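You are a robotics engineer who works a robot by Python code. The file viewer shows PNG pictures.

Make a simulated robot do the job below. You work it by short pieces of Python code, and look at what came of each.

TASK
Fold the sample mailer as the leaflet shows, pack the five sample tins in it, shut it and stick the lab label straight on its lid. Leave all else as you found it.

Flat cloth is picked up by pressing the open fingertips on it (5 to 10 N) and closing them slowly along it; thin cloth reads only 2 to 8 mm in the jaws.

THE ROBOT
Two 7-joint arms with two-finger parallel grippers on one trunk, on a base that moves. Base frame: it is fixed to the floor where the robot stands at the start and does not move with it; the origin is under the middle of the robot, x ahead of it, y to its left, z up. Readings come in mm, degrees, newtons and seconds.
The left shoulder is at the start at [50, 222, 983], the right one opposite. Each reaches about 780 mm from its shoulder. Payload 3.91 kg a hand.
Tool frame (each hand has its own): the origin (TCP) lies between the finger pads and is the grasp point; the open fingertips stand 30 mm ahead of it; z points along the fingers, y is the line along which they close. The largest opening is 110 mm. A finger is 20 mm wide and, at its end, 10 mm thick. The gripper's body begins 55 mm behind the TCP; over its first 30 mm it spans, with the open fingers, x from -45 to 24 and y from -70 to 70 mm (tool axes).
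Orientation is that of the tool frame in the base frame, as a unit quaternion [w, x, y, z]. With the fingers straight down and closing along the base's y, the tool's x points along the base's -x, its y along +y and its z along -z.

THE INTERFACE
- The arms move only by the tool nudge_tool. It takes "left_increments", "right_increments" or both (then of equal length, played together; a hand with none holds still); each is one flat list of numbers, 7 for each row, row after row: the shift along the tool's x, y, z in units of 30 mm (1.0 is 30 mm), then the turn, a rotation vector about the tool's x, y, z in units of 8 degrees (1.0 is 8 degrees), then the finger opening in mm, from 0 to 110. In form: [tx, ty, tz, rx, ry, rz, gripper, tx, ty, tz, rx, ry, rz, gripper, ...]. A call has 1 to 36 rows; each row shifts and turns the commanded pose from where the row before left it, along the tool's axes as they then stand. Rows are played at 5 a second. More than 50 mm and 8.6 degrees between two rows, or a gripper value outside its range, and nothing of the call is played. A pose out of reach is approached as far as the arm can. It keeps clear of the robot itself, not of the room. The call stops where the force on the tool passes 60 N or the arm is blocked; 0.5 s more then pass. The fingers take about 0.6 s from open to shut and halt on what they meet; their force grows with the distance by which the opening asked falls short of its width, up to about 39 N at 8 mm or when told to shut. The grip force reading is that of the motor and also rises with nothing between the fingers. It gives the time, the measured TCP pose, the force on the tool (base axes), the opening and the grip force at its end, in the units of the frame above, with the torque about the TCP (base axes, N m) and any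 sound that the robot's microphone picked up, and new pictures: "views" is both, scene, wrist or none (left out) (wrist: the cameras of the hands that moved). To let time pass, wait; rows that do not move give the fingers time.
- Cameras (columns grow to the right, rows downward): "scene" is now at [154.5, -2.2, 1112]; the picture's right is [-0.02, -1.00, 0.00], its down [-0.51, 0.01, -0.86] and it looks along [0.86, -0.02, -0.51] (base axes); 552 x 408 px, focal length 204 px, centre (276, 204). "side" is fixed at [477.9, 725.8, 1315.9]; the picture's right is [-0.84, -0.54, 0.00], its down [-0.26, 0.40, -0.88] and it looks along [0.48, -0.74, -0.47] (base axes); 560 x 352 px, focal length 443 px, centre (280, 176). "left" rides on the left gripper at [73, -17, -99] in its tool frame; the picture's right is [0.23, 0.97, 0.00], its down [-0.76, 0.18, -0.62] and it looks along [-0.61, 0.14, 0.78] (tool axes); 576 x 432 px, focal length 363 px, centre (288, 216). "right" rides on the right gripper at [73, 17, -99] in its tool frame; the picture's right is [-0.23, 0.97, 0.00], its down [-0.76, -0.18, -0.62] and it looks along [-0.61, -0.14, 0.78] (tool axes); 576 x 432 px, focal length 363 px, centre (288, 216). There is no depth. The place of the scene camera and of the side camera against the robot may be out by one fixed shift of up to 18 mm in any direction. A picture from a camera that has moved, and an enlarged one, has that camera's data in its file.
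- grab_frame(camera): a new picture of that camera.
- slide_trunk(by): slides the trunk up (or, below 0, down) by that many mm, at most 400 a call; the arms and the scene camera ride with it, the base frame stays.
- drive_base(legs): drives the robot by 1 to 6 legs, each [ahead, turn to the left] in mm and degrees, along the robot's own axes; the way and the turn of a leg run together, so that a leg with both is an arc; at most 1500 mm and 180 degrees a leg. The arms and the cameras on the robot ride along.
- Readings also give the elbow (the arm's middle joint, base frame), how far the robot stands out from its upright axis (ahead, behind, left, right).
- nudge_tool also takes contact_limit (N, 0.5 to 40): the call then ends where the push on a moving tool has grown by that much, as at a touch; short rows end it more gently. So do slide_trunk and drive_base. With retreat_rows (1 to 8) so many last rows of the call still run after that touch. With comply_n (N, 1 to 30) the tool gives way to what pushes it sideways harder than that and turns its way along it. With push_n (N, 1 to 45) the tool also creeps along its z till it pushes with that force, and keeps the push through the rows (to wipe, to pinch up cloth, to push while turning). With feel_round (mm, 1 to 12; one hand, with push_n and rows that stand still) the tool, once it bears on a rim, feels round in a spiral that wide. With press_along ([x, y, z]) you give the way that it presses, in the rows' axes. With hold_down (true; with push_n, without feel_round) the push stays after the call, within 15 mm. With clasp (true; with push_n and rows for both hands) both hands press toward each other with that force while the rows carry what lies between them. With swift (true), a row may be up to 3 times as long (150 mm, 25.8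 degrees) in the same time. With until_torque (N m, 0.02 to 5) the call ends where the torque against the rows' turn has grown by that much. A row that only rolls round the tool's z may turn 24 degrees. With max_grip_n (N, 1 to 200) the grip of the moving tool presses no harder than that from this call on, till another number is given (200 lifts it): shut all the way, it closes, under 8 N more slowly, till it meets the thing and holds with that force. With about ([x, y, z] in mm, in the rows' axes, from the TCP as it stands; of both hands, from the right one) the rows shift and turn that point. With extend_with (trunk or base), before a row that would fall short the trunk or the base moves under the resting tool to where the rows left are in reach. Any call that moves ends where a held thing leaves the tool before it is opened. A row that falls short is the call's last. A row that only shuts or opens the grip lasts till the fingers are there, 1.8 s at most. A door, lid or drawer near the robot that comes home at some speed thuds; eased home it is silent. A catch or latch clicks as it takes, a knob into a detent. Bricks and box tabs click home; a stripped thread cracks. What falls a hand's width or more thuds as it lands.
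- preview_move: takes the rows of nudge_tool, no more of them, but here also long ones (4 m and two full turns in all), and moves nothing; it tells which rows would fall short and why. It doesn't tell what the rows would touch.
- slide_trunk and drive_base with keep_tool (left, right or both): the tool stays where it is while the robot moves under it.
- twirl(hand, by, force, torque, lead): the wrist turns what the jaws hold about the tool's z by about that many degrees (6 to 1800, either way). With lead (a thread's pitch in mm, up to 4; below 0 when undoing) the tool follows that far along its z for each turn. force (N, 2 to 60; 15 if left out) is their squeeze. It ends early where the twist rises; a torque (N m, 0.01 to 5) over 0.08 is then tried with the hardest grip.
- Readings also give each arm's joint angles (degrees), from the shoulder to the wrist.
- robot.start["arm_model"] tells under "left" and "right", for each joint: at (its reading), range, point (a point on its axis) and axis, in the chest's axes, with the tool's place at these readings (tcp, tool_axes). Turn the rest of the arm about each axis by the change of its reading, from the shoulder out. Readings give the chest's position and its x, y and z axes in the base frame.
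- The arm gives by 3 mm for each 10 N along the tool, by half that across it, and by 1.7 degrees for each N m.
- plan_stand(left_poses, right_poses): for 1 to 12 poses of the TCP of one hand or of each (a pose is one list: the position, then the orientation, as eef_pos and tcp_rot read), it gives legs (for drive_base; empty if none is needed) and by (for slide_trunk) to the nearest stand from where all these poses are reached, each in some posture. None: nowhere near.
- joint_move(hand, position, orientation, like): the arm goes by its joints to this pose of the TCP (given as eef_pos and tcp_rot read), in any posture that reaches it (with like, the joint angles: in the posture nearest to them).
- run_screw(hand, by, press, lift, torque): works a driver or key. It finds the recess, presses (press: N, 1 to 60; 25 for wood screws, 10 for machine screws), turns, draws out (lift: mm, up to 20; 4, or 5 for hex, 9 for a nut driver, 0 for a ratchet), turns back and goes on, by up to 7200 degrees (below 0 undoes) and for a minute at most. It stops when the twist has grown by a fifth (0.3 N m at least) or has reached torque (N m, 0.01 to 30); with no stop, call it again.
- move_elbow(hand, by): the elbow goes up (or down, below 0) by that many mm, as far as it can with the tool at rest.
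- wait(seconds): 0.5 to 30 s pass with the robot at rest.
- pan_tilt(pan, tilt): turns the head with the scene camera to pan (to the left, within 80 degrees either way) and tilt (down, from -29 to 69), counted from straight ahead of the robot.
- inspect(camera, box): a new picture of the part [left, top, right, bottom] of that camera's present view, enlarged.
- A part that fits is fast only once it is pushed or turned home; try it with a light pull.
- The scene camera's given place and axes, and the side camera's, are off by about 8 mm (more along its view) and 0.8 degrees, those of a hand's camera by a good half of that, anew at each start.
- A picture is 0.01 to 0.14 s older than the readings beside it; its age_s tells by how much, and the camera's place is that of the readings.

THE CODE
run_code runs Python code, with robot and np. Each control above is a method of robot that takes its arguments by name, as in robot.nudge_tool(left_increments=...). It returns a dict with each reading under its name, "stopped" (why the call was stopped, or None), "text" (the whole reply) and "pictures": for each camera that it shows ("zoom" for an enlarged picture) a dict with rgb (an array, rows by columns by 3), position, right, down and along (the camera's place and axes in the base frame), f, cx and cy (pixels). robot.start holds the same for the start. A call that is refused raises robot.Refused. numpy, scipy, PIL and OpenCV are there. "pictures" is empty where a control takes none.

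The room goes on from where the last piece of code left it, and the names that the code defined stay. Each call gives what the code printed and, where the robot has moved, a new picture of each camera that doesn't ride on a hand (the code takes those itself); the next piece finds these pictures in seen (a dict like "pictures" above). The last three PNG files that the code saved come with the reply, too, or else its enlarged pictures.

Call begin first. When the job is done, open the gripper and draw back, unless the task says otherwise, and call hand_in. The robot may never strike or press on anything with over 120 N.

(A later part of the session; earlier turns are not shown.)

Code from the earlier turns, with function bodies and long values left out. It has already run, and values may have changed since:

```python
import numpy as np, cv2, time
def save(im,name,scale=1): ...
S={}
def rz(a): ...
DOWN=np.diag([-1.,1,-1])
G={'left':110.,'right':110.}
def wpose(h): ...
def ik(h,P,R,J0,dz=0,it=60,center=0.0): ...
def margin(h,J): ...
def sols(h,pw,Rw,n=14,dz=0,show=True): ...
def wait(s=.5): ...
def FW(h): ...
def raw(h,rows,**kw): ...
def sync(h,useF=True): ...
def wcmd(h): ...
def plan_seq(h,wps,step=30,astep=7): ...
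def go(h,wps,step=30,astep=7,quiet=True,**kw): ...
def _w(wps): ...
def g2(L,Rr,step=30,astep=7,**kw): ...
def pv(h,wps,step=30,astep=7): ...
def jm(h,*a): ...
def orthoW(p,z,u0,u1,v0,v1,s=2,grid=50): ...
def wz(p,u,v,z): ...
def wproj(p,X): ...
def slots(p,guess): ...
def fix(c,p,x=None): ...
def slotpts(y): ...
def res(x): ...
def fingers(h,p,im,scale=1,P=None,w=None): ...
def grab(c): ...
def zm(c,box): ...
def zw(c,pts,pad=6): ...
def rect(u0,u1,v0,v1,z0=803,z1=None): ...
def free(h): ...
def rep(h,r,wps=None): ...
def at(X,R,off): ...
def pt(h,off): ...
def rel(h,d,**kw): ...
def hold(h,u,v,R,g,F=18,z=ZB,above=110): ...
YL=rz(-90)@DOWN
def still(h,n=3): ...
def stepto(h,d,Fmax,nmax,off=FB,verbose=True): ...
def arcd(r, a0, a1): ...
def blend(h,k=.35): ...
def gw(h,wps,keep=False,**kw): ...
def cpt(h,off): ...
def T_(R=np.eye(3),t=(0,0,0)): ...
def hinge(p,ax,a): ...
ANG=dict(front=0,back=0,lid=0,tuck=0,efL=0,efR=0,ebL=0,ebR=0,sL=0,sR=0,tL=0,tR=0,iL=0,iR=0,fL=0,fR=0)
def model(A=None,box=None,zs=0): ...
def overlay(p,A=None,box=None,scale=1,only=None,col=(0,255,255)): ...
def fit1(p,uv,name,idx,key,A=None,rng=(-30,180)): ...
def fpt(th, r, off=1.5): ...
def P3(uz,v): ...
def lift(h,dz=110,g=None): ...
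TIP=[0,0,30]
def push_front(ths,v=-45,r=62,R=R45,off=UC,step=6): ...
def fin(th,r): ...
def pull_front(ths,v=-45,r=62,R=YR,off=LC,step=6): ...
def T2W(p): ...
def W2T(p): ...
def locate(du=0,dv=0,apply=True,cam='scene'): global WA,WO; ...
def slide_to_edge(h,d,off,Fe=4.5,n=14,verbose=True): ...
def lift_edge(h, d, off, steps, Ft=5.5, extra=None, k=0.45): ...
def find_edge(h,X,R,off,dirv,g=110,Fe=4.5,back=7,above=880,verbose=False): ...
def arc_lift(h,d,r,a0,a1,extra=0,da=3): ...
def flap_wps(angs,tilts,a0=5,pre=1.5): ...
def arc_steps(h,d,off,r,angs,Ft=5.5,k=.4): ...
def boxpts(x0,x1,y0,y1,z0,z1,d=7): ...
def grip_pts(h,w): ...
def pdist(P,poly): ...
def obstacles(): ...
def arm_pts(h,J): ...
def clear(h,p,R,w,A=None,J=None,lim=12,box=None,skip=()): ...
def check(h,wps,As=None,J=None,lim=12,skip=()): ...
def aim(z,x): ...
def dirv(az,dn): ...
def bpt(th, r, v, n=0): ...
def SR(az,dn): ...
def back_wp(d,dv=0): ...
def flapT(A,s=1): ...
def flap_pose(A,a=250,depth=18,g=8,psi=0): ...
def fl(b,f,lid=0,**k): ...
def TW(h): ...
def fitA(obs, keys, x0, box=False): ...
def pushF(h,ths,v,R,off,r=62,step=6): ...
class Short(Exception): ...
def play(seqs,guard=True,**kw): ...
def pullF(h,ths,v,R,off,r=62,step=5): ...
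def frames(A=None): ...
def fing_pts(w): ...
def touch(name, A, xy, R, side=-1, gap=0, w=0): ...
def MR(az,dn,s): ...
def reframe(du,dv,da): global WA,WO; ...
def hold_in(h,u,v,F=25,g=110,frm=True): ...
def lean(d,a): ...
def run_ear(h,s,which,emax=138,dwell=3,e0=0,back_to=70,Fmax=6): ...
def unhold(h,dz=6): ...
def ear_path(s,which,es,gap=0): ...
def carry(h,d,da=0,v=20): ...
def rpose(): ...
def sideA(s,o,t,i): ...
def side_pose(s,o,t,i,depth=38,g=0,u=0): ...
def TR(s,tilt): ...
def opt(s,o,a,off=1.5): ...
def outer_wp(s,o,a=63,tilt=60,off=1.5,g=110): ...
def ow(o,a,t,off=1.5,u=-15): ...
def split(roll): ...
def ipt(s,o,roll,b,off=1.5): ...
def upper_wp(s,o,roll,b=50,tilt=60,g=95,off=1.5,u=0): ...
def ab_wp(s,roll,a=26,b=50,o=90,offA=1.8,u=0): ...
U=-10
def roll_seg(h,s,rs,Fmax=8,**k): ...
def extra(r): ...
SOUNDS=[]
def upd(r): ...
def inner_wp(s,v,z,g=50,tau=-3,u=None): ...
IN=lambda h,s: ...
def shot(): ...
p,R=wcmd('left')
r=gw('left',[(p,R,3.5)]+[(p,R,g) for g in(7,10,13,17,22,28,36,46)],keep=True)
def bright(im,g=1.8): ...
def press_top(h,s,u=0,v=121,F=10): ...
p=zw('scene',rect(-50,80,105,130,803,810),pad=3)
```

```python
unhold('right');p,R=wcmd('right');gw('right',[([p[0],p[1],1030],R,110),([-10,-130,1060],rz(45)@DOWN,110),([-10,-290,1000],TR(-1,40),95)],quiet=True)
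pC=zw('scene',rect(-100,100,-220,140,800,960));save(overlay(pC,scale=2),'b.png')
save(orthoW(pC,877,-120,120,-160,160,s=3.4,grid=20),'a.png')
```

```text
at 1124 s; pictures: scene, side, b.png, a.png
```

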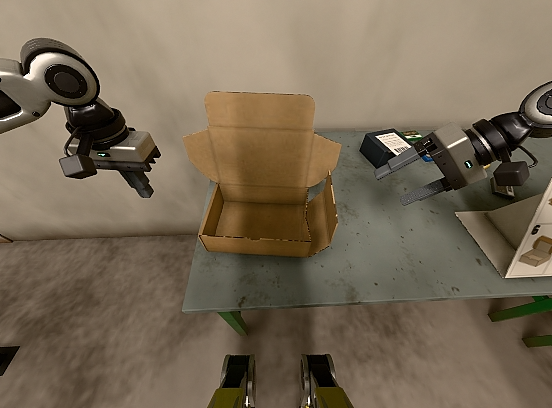

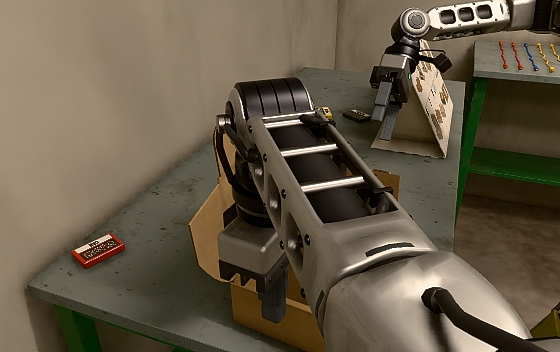

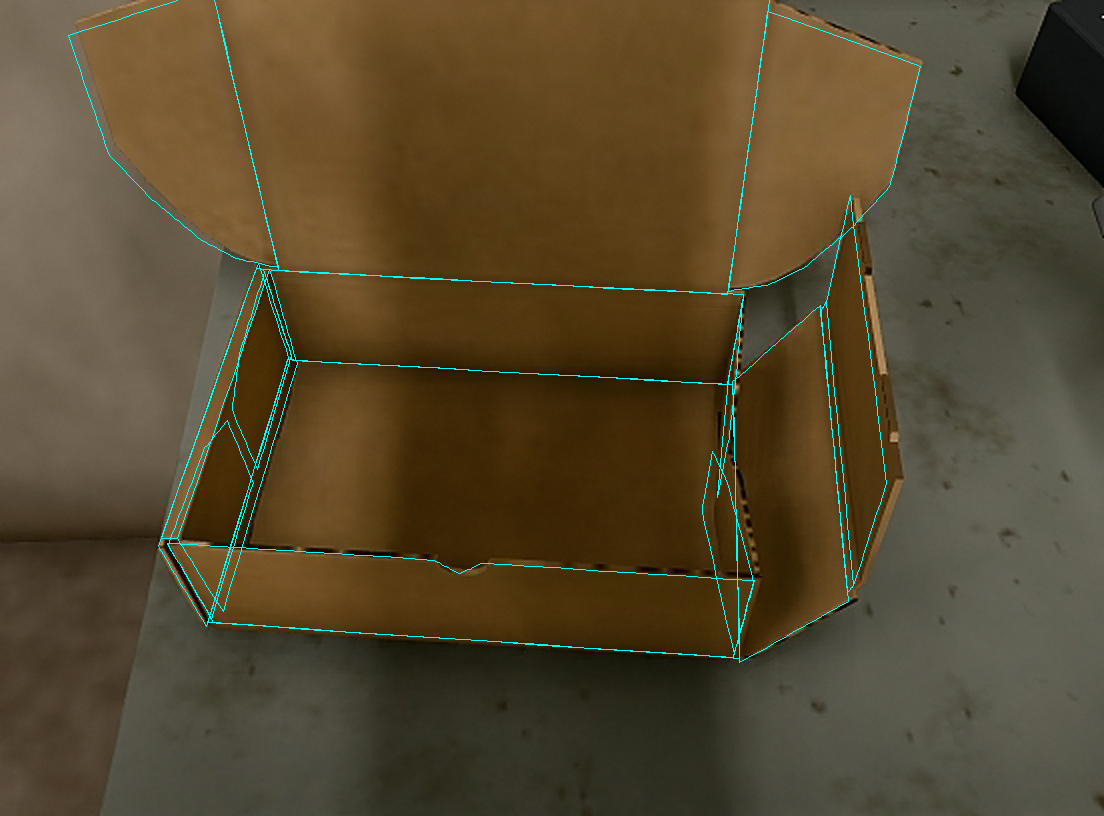

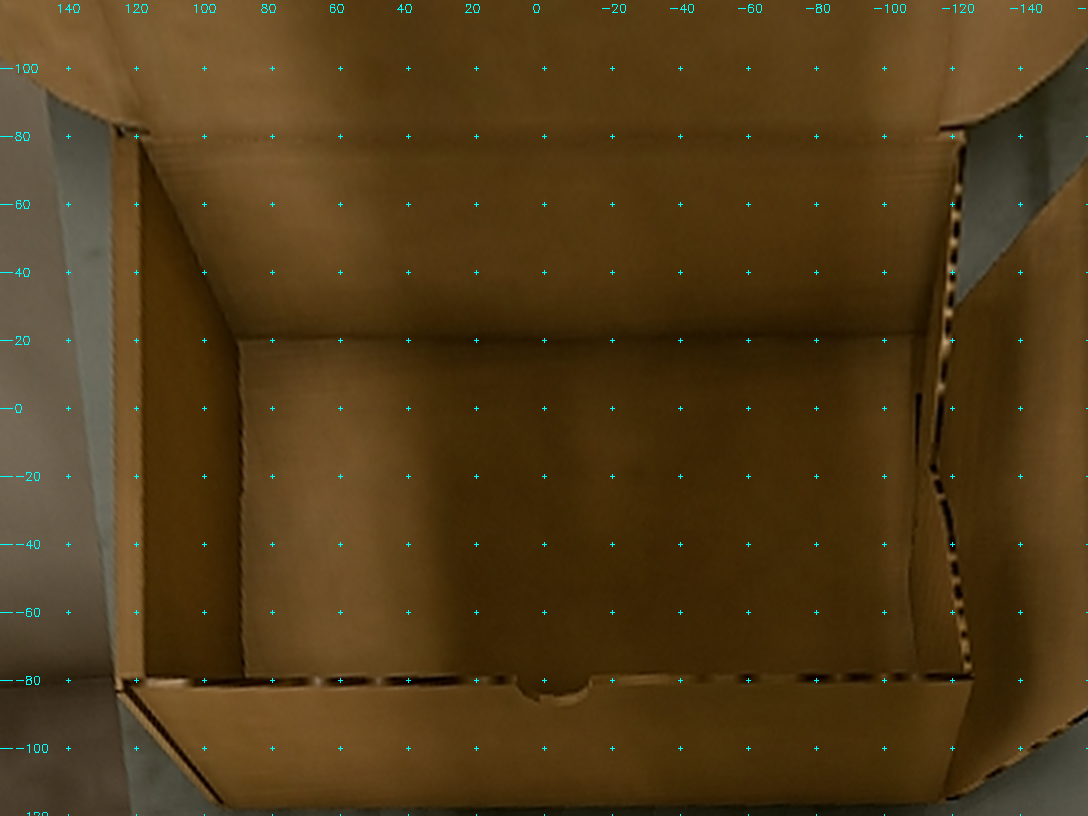

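```python
reframe(0,-1,.3);ANG.update(sR=60,tR=16,iR=12,efR=95,ebR=93)
gw('left',[([-20,150,990],YL,110)],quiet=True)
hold_in('left',0,45,F=32)
pre=[(60,28),(70,30),(78,33),(85,36),(89,42),(90,50),(90,60)]
R60=TR(-1,60);w0=upper_wp(-1,60,28,off=16,u=U)
check('right',[([U,-265,940],R60,95),([U,-255,895],R60,95),w0]+[upper_wp(-1,*x,u=U) for x in pre[::3]],[{},{},{}]+[sideA(-1,o,*split(r_)) for o,r_ in pre[::3]]);
```

```text
t=1133 left p=[ -1.   45.  832.4] F=[-7.   3.8 32.8] w=109.8 J=[ 64  28 -86  92  67 -82 -29]
0 [ -10 -265  940] J [ 43  70 -60 100 134 -56   5]  []
1 [ -10 -255  895] J [ 25  60 -43  96 123 -60   7]  []
2 [ -10. -233.  897.] J [ 20  54 -33  98 113 -63  13]  ['fing-iR 10']
3 [ -10. -219.  898.] J [ 18  49 -29  99 107 -66  17]  ['fing-iR -1']
4 [ -10. -156.  901.] J [ 22  42 -33 102  98 -63  26]  ['fing-iR 0']
5 [ -10. -129.  883.] J [ 22  37 -36 100  94 -61  27]  ['fing-efR 8', 'fing-ebR 7', 'fing-sR -0', 'fing-iR 0']
at 1133 s; pictures: scene, side
```

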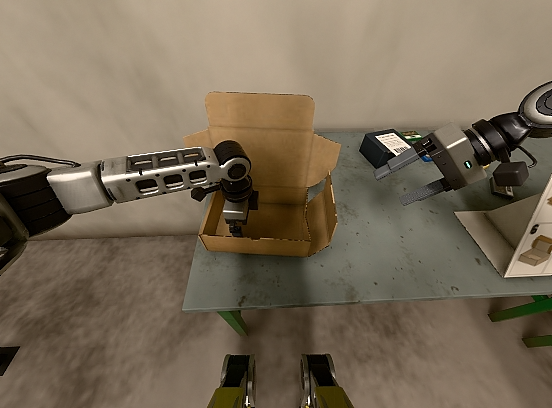

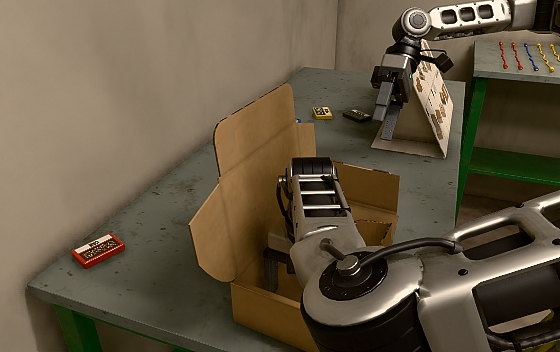

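```python
gw('right',[([U,-265,940],R60,95),([U,-255,895],R60,95)],quiet=True);gw('right',[w0],step=10,quiet=True)
for seg in(pre[:4],pre[4:]):
    gw('right',[upper_wp(-1,*x,u=U) for x in seg],step=6,keep=True)
    if np.linalg.norm(FW('right'))>9: break
else:
    gw('right',[ab_wp(-1,r_,u=U) for r_ in(60,68,76,83,88)],step=6,astep=5,keep=True)
pC=zw('scene',rect(-110,100,-200,0,800,920));save(overlay(pC,sideA(-1,90,*split(88)),scale=2),'b.png')
save(bright(pC['rgb'],1.3),'a.png',2)
```

```text
t=1140 right p=[  -9.  -155.3  902.1] F=[-0.4 -0.8  0. ] w=94.4 J=[ 66  56 -95 102 138 -34   6]
t=1142 right p=[  -7.5 -129.6  884.9] F=[-1.  -1.6  0.3] w=94.4 J=[ 64  52 -95 100 137 -31   7] ERR [ 2.5 -0.3  1.4]
t=1143 right p=[  -7.3 -120.9  879.5] F=[ 0.6 -1.3  2.8] w=81.7 J=[  83   45 -115  103  121  -26   32] ERR [ 2.7 -0.2  2. ]
at 1143 s; pictures: scene, side, b.png, a.png
```

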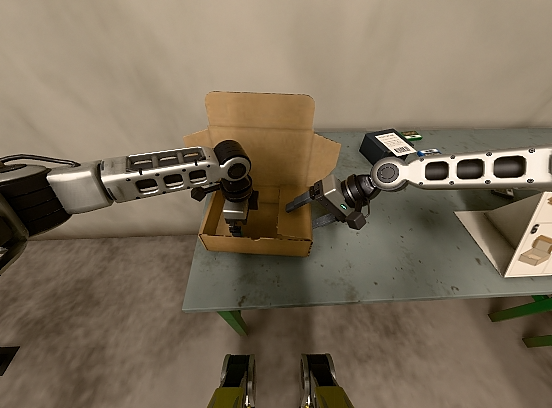

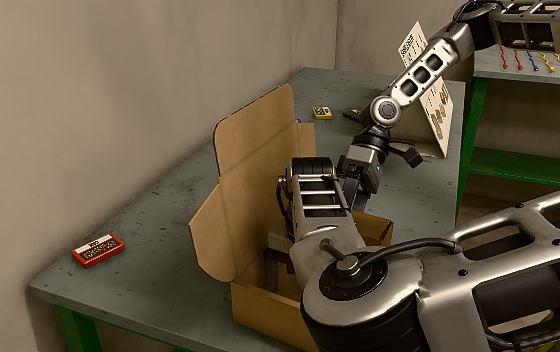

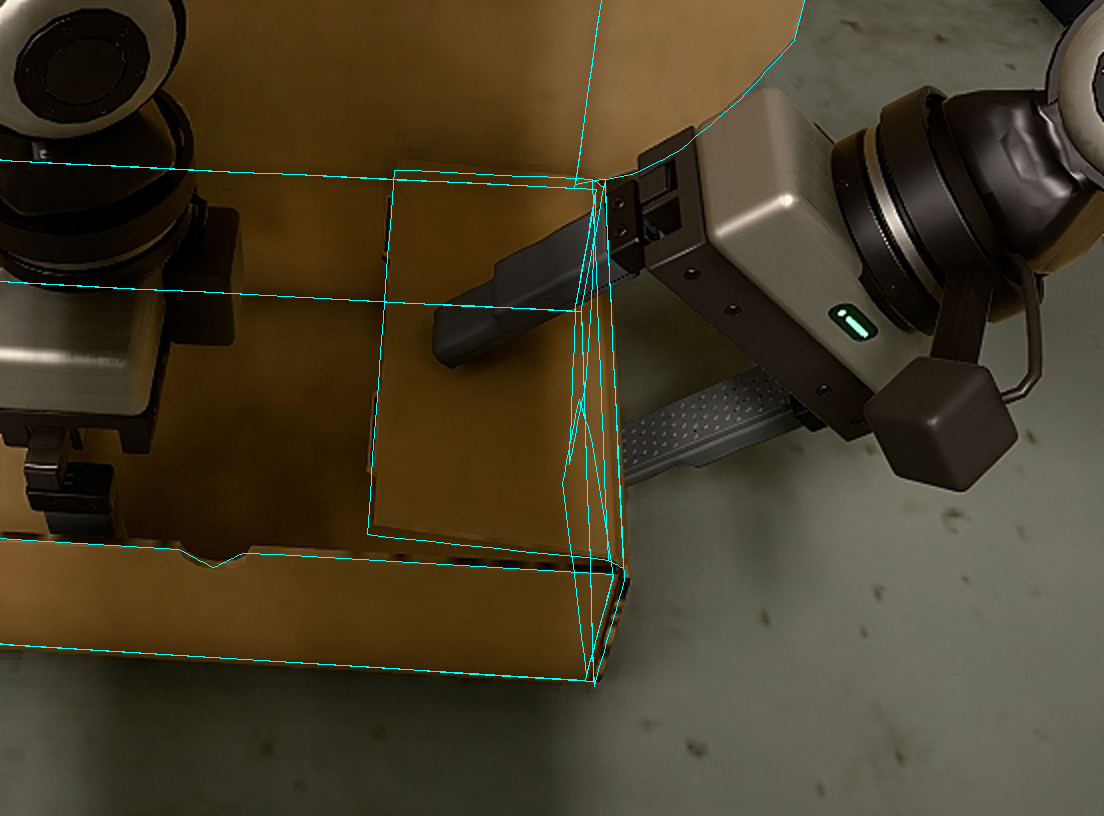

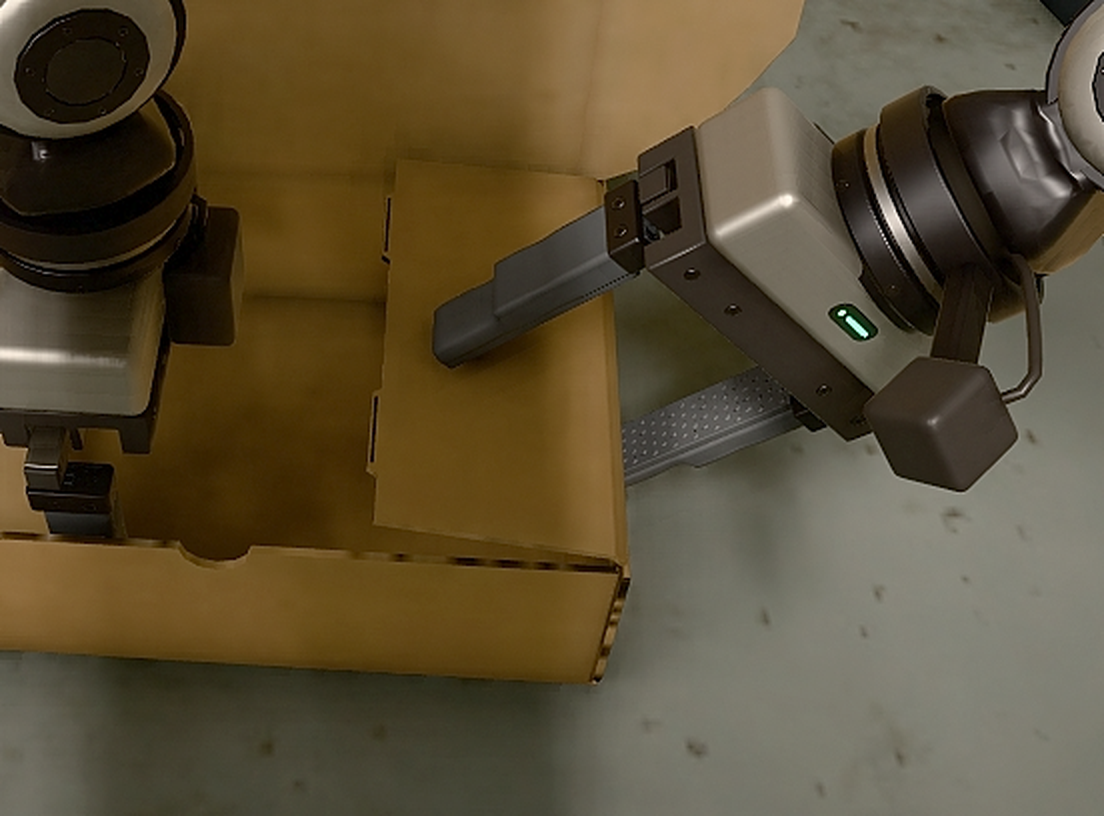

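```python
ok=True
for rs in([95,102],[108,114],[120,126,132],[138,144,150],[154,158]):
    if not roll_seg('right',-1,rs): ok=False;break
if ok:
    B=ipt(-1,90,158,50)
    gw('right',[inner_wp(-1,-B[1]-.5,B[2],g=g,tau=t) for g,t in((33,6),(37,3),(41,0),(45,-2),(50,-3))],keep=True,step=3,quiet=True)
    gw('right',[inner_wp(-1,95,826),inner_wp(-1,95,817)],keep=True,step=3,quiet=True);print(still('right'),IN('right',-1))
    v,z=99,816;F=np.zeros(3)
    for i in range(10):
        v+=np.clip((12-F[1])*.5,0,2);z+=np.clip((4+F[2])*.35,-.5,1.2) if F[1]>3 else 0
        gw('right',[inner_wp(-1,v,z)],keep=True,step=2,quiet=True);F=still('right');print('%.1f %.1f'%(v,z),F,IN('right',-1),wpose('left')[0])
pC=zw('scene',rect(-90,90,-150,-60,800,880));save(bright(overlay(pC,sideA(-1,90,90,90),scale=2,only=['floor','iR']),1.3),'b.png')
```

```text
102 [-0.3 -2.6  0.9] w 70.5/72.5 g 1.5 []
114 [ 1.3 -1.4  1.8] w 63.7/64.2 g 1.1 []
132 [-0.5  0.3  1.9] w 51.0/50.6 g 1.7 []
150 [-1.5 -0.6  2.3] w 36.0/36.0 g 1.0 []
158 [ 1.6 -2.  -0.6] w 27.8/29.2 g 2.7 []
[-0.6  1.6  0.3] [ -7.6 -93.5 818.9]
101.0 816.0 [0.7 0.9 0.2] [ -7.9 -99.6 817.3] [  0.8  44.8 833.1]
103.0 816.0 [-0.8  1.  -0.5] [  -7.7 -102.   816.5] [  0.8  44.8 833.1]
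105.0 816.0 [0.1 1.3 1.3] [  -8.2 -103.9  816.3] [  0.8  44.8 833.1]
107.0 816.0 [-0.6  1.5  0.2] [  -8.2 -105.3  817.7] [  0.8  44.7 833.1]
109.0 816.0 [ 1.3  4.3 -1.8] [  -8.3 -105.5  815.9] [  0.9  44.7 833.1]
111.0 816.8 [ 0.9  5.4 -1.9] [  -8.7 -107.2  816.3] [  0.9  44.7 833.1]
113.0 817.5 [ 0.9  6.1 -1.8] [  -8.2 -107.7  819.2] [  0.9  44.7 833.1]
115.0 818.3 [ 0.7  5.5 -3.3] [  -8.5 -111.5  818.2] [  1.   44.5 833.1]
117.0 818.5 [ 1.1  7.8 -1.3] [  -8.2 -111.2  818. ] [  1.   44.4 833.1]
119.0 819.5 [-0.1  6.6 -3.5] [  -8.5 -116.3  818.8] [ -0.2  42.7 833.4]
at 1170 s; pictures: scene, side, b.png
```

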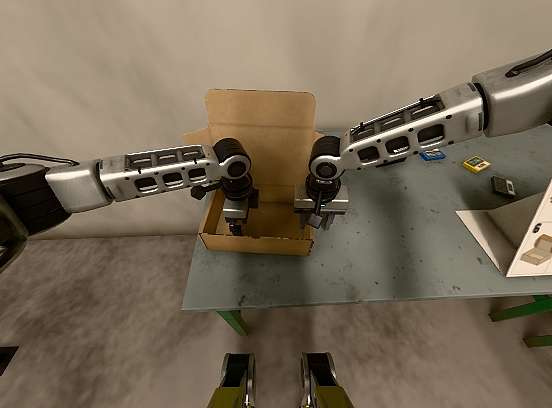

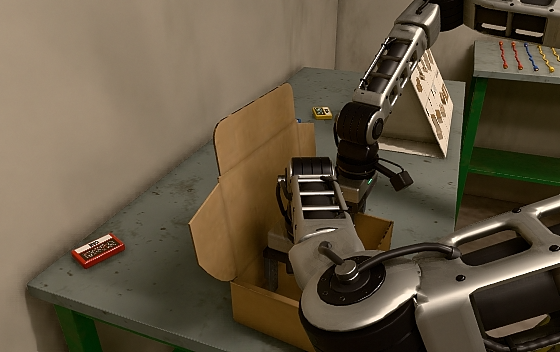

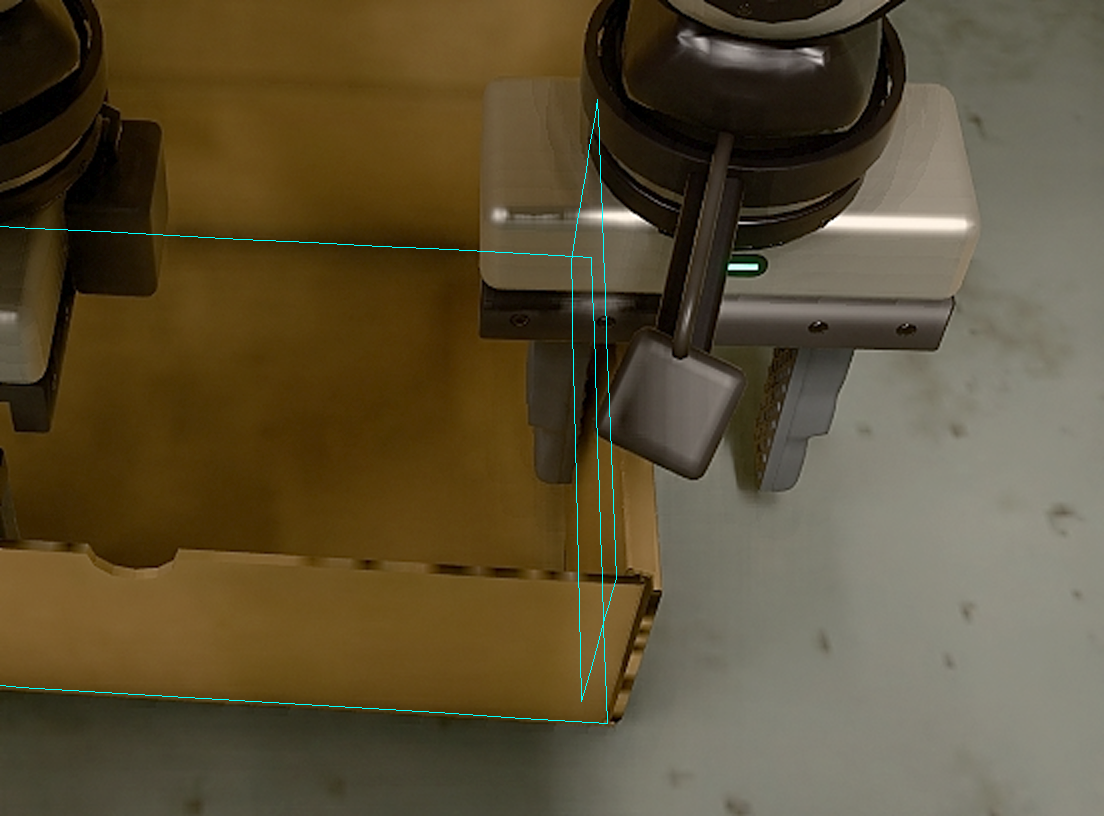

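```python
import inspect as _i
print(v,z,ANG)
print(wpose('right'),wpose('left'))
```

```text
119.0 819.465 {'front': 90, 'back': 90.5, 'lid': -7, 'tuck': 0, 'efL': 90, 'efR': 95, 'ebL': 90, 'ebR': 93, 'sL': 90, 'sR': 60, 'tL': 90, 'tR': 16, 'iL': 90, 'iR': 12, 'fL': 5, 'fR': 1}
(array([  -8.5, -140.5,  849.9]), array([[-1.,  0., -0.],
       [ 0.,  1., -0.],
       [ 0., -0., -1.]])) (array([ -0.2,  42.7, 833.4]), array([[ 0.,  1., -0.],
       [ 1., -0., -0.],
       [-0., -0., -1.]]))
at 1170 s; pictures: none, as the robot has not moved
```

```python
print(FW('right'),FW('left'),S['right_width'],G)
p=grab('left');save(p['rgb'],'l.png',1.5)
p=grab('right');save(p['rgb'],'r.png',1.5)
p=zw('scene',rect(-110,110,-160,20,800,890));save(p['rgb'],'s.png',1.5)
```

```text
[-0.1  6.6 -3.5] [-3.1  1.8 31.5] 51.2 {'left': 110, 'right': 50}
at 1170 s; pictures: l.png, r.png, s.png
```

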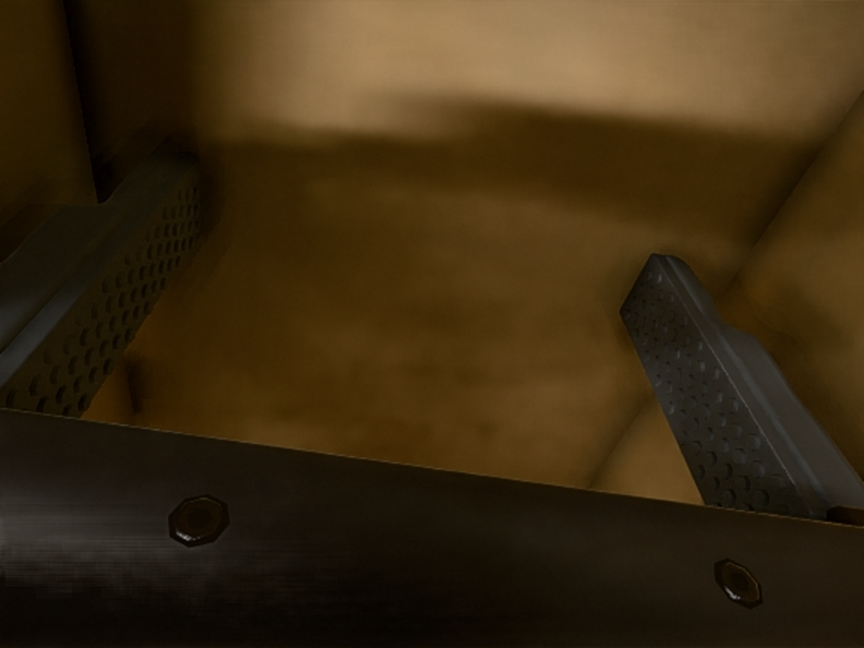

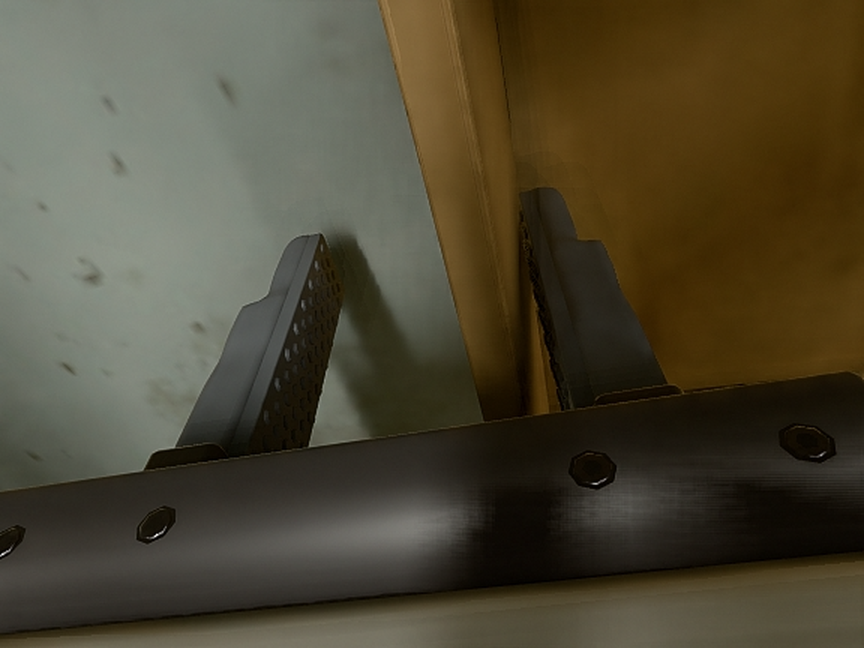

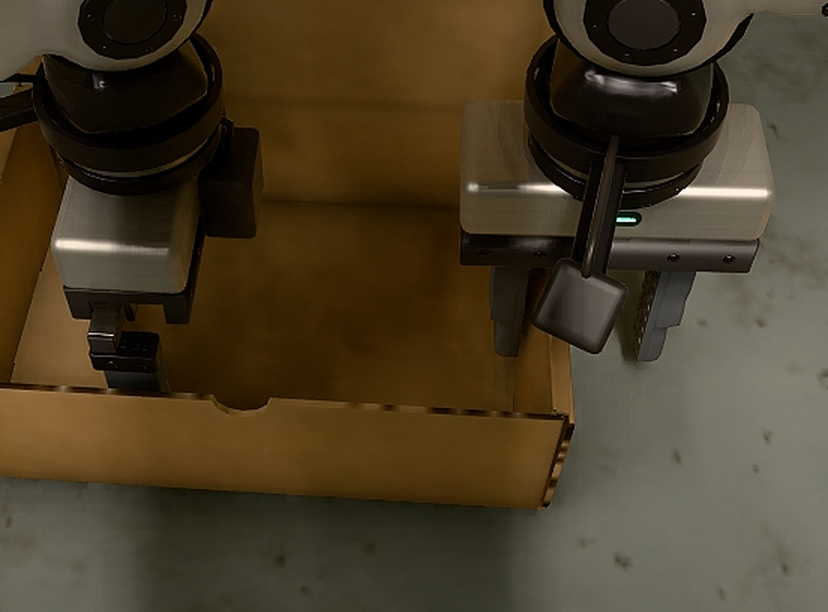

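```python
for g,tau in [(44,-2.5),(38,-2),(32,-1.3),(26,-.6),(21,0),(18,0)]:
    gw('right',[inner_wp(-1,v,z,g=g,tau=tau)],keep=True,quiet=True,step=2)
    f=still('right');w=S['right_width']
    print(g,w,f,pt('right',[0,w/2,30]),pt('right',[0,-w/2,30]),S.get('right_grip force',None))
p=grab('right');save(bright(p['rgb']) if False else p['rgb'],'r.png',1.5)
p=zw('scene',rect(-110,110,-160,20,800,890));save(p['rgb'],'s.png',1.5)
print([k for k in S.keys()])
```

```text
44 44.6 [0.6 1.9 0.6] [  -8.5 -118.7  819.2] [  -8.5 -163.3  821.1] None
38 38.5 [ 0.4  0.4 -0.5] [  -8.7 -119.3  819.6] [  -8.8 -157.8  820.8] None
32 31.5 [0.9 1.1 0. ] [  -8.8 -118.5  820.2] [  -8.8 -149.9  821. ] None
26 25.8 [-0.8  0.3  0. ] [ -10.3 -118.8  818.7] [ -10.4 -144.6  819.1] None
21 20.8 [-0.3 -0.3 -0.1] [  -8.9 -116.6  818.5] [  -8.9 -137.4  818.5] None
18 17.6 [-0.5 -0.6  0.9] [  -9.  -118.8  818.9] [  -9.  -136.4  818.9] None
['stopped', 't', 'left_eef_pos', 'left_tcp_rot', 'left_ft_force', 'left_wrist_torque', 'left_width', 'left_grip_force', 'left_joint angles', 'left_elbow', 'right_eef_pos', 'right_tcp_rot', 'right_ft_force', 'right_wrist_torque', 'right_width', 'right_grip_force', 'right_joint angles', 'right_elbow', 'trunk travel left (down, up)', 'robot x, y, heading', 'stands out', 'chest position', 'chest axes', 'head pan, tilt', "right joints allow a turn about the tool's z of", "left joints allow a turn about the tool's z of", 'stopped in row 16 (right hand)', 'left_mean force', 'right_mean force', 'stopped in row 8 (right hand)', 'left_still pressing with', 'stopped in row 10 (right hand)', 'stopped in row 4 (right hand)', 'right_still pressing with', 'left hand out of reach, approached as far as the arm can', 'heard']
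at 1178 s; pictures: scene, side, r.png, s.png
```

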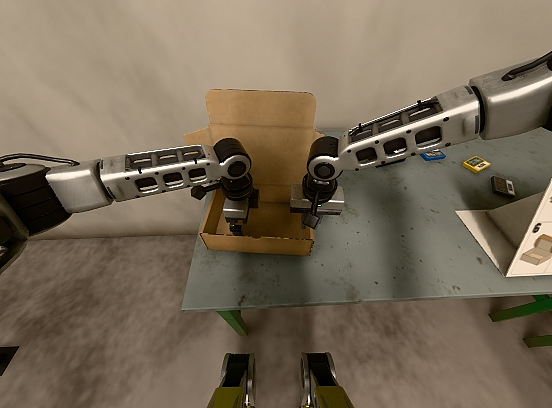

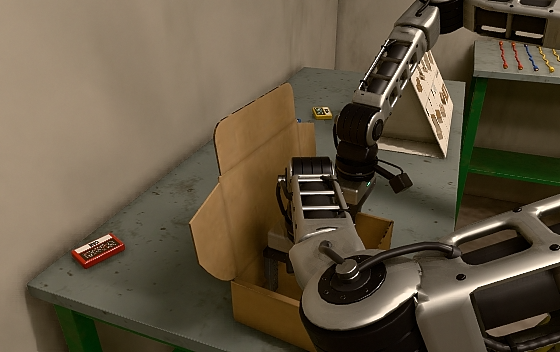

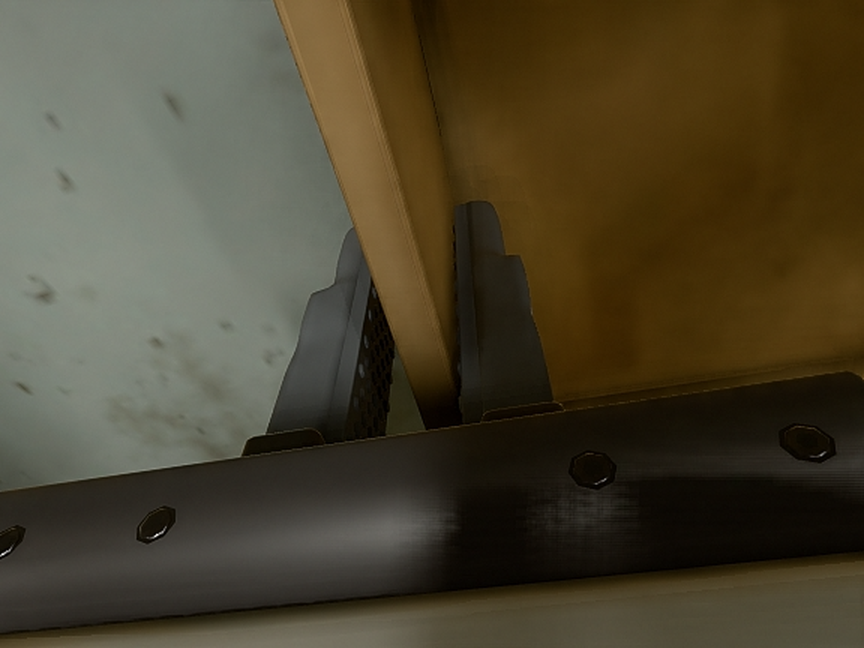

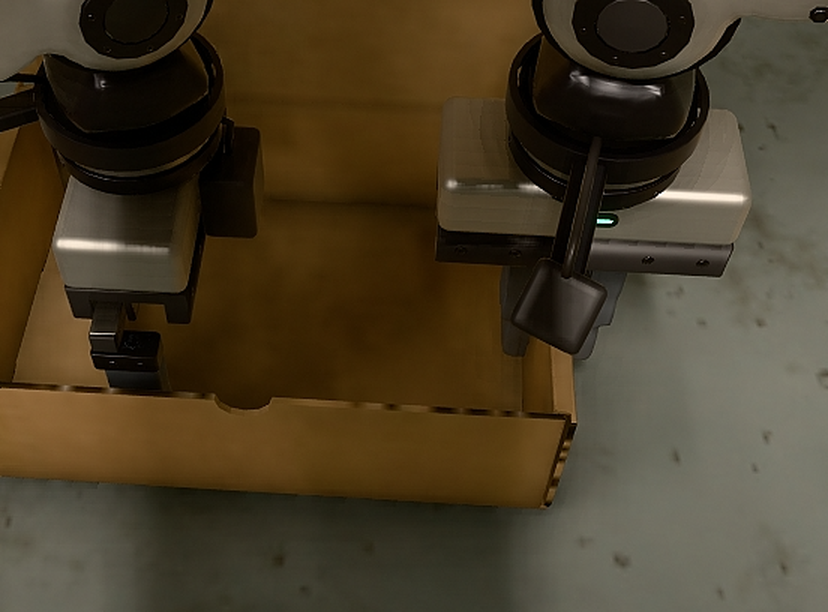

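```python
for g,vv in [(14.5,120.8),(11,122.5),(7.5,124.2),(4,126)]:
    gw('right',[inner_wp(-1,vv,z,g=g,tau=0)],keep=True,quiet=True,step=2)
    f=still('right');w=S['right_width']
    print(g,w,f,pt('right',[0,w/2,30]),pt('right',[0,-w/2,30]),S['right_grip_force'])
v=vv
p=grab('right');save(p['rgb'],'r.png',1.5)
p=zw('scene',rect(-110,110,-160,20,800,890));save(p['rgb'],'s.png',1.5)
```

```text
14.5 14.8 [-0.3  1.8  0.9] [  -8.2 -119.5  818.7] [  -8.2 -134.3  818.7] 0.6
11 11.7 [ 2.7  6.  -2.1] [  -9.2 -121.   818.5] [  -9.2 -132.7  818.5] 2.7
7.5 9.4 [0.8 7.1 0.8] [  -8.5 -120.1  820. ] [  -8.6 -129.5  820. ] 7.5
4 8.9 [0.1 5.8 0.8] [  -8.6 -120.4  820. ] [  -8.6 -129.3  820. ] 25.2
at 1184 s; pictures: scene, side, r.png, s.png
```

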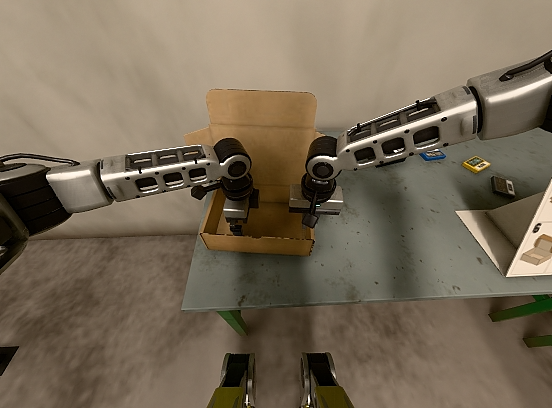

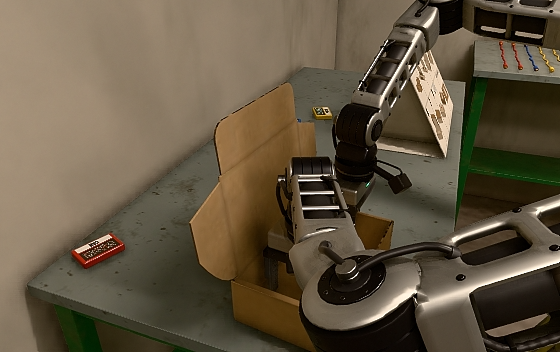

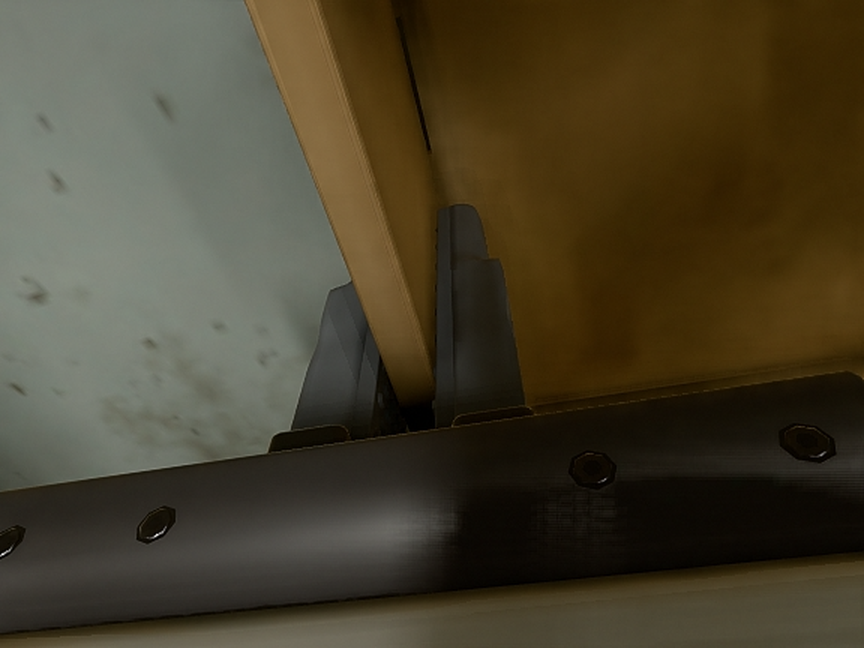

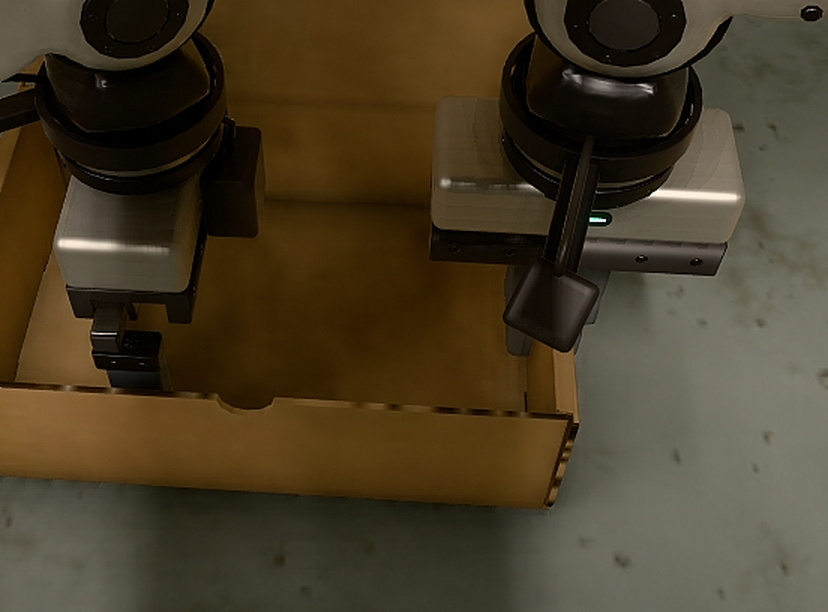

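```python
for g in [8,12,16,24]:
    gw('right',[inner_wp(-1,124.8-g/2,z,g=g,tau=0)],keep=True,quiet=True,step=2)
    print(g,still('right'))
rel('right',[0,0,75],quiet=True,step=10)
press_top('right',-1,v=124.5)
print(SOUNDS[-4:])
p=grab('right');save(p['rgb'],'r.png',1.5)
p=zw('scene',rect(-110,110,-160,20,800,890));save(p['rgb'],'s.png',1.5)
```

```text
8 [-0.2 -4.3  1. ]
12 [ 0.6 -1.8 -0.1]
16 [-0.7  0.1 -0.2]
24 [ 1.3 -0.3 -0.1]
[   1.4 -123.5  878.8] [0.5 1.4 3.5]
[   1.4 -123.5  878.6] [ 1.3 -0.3  4.1]
   >> heard: click, click
[   1.4 -123.4  878.4] [0.6 0.7 5.6]
[   1.8 -122.5  878.1] [-0.5 -0.9  8.4]
[   2.3 -123.3  877.8] [ 0.  -1.2 10.2]
[(1109.0, 'heard: click, click'), (1204.2, 'heard: click, click')]
at 1208 s; pictures: scene, side, r.png, s.png
```

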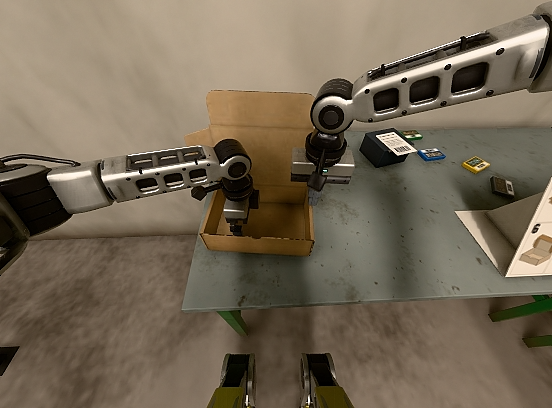

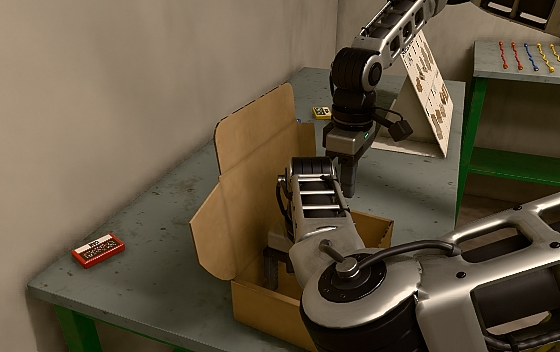

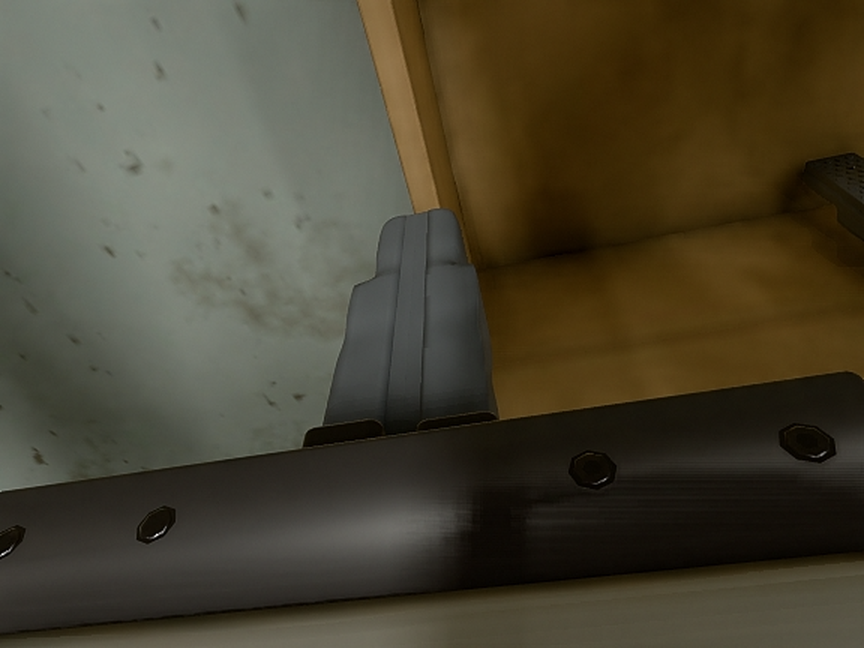

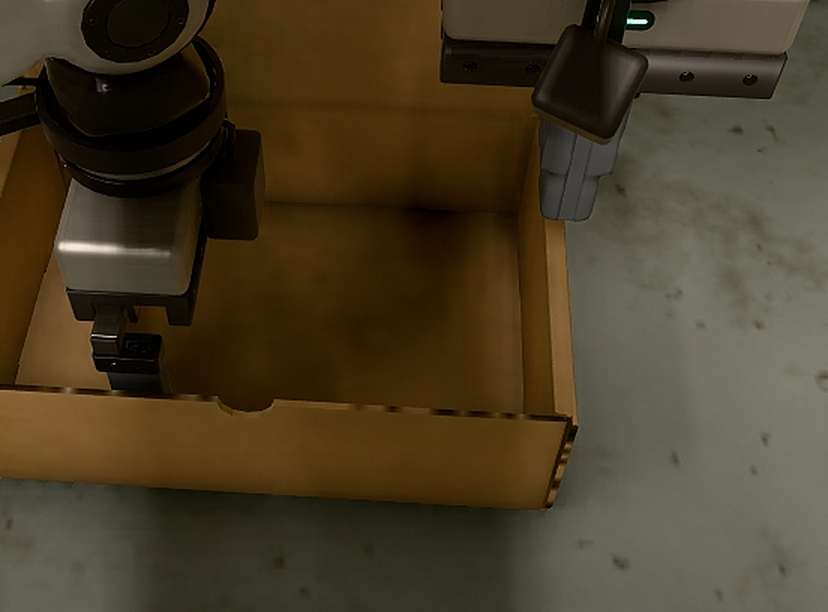

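```python
ANG.update(sR=90,tR=90,iR=90,efR=90,ebR=90)
unhold('left')
gw('left',[(at([-3,43,815],YL,TIP),YL,60),(at([-10,43,925],YL,TIP),YL,60)],quiet=True,step=15)
gw('left',[(at([-70,215,960],YL,TIP),YL,60)],quiet=True)
gw('right',[(at([-70,-215,960],DOWN,TIP),DOWN,0)],quiet=True)
p=grab('scene');z1=zw('scene',rect(-110,200,-200,200,800,1110))
save(overlay(z1,scale=1.5),'s.png')
z2=zw('scene',rect(-100,100,-140,140,800,890))
save(orthoW(z2,878,-110,110,-150,150,3,20),'o.png')
z3=zw('side',rect(-110,200,-200,200,800,1110))
save(overlay(z3,scale=1.5),'sd.png')
```

```text
at 1215 s; pictures: scene, side, s.png, o.png, sd.png
```

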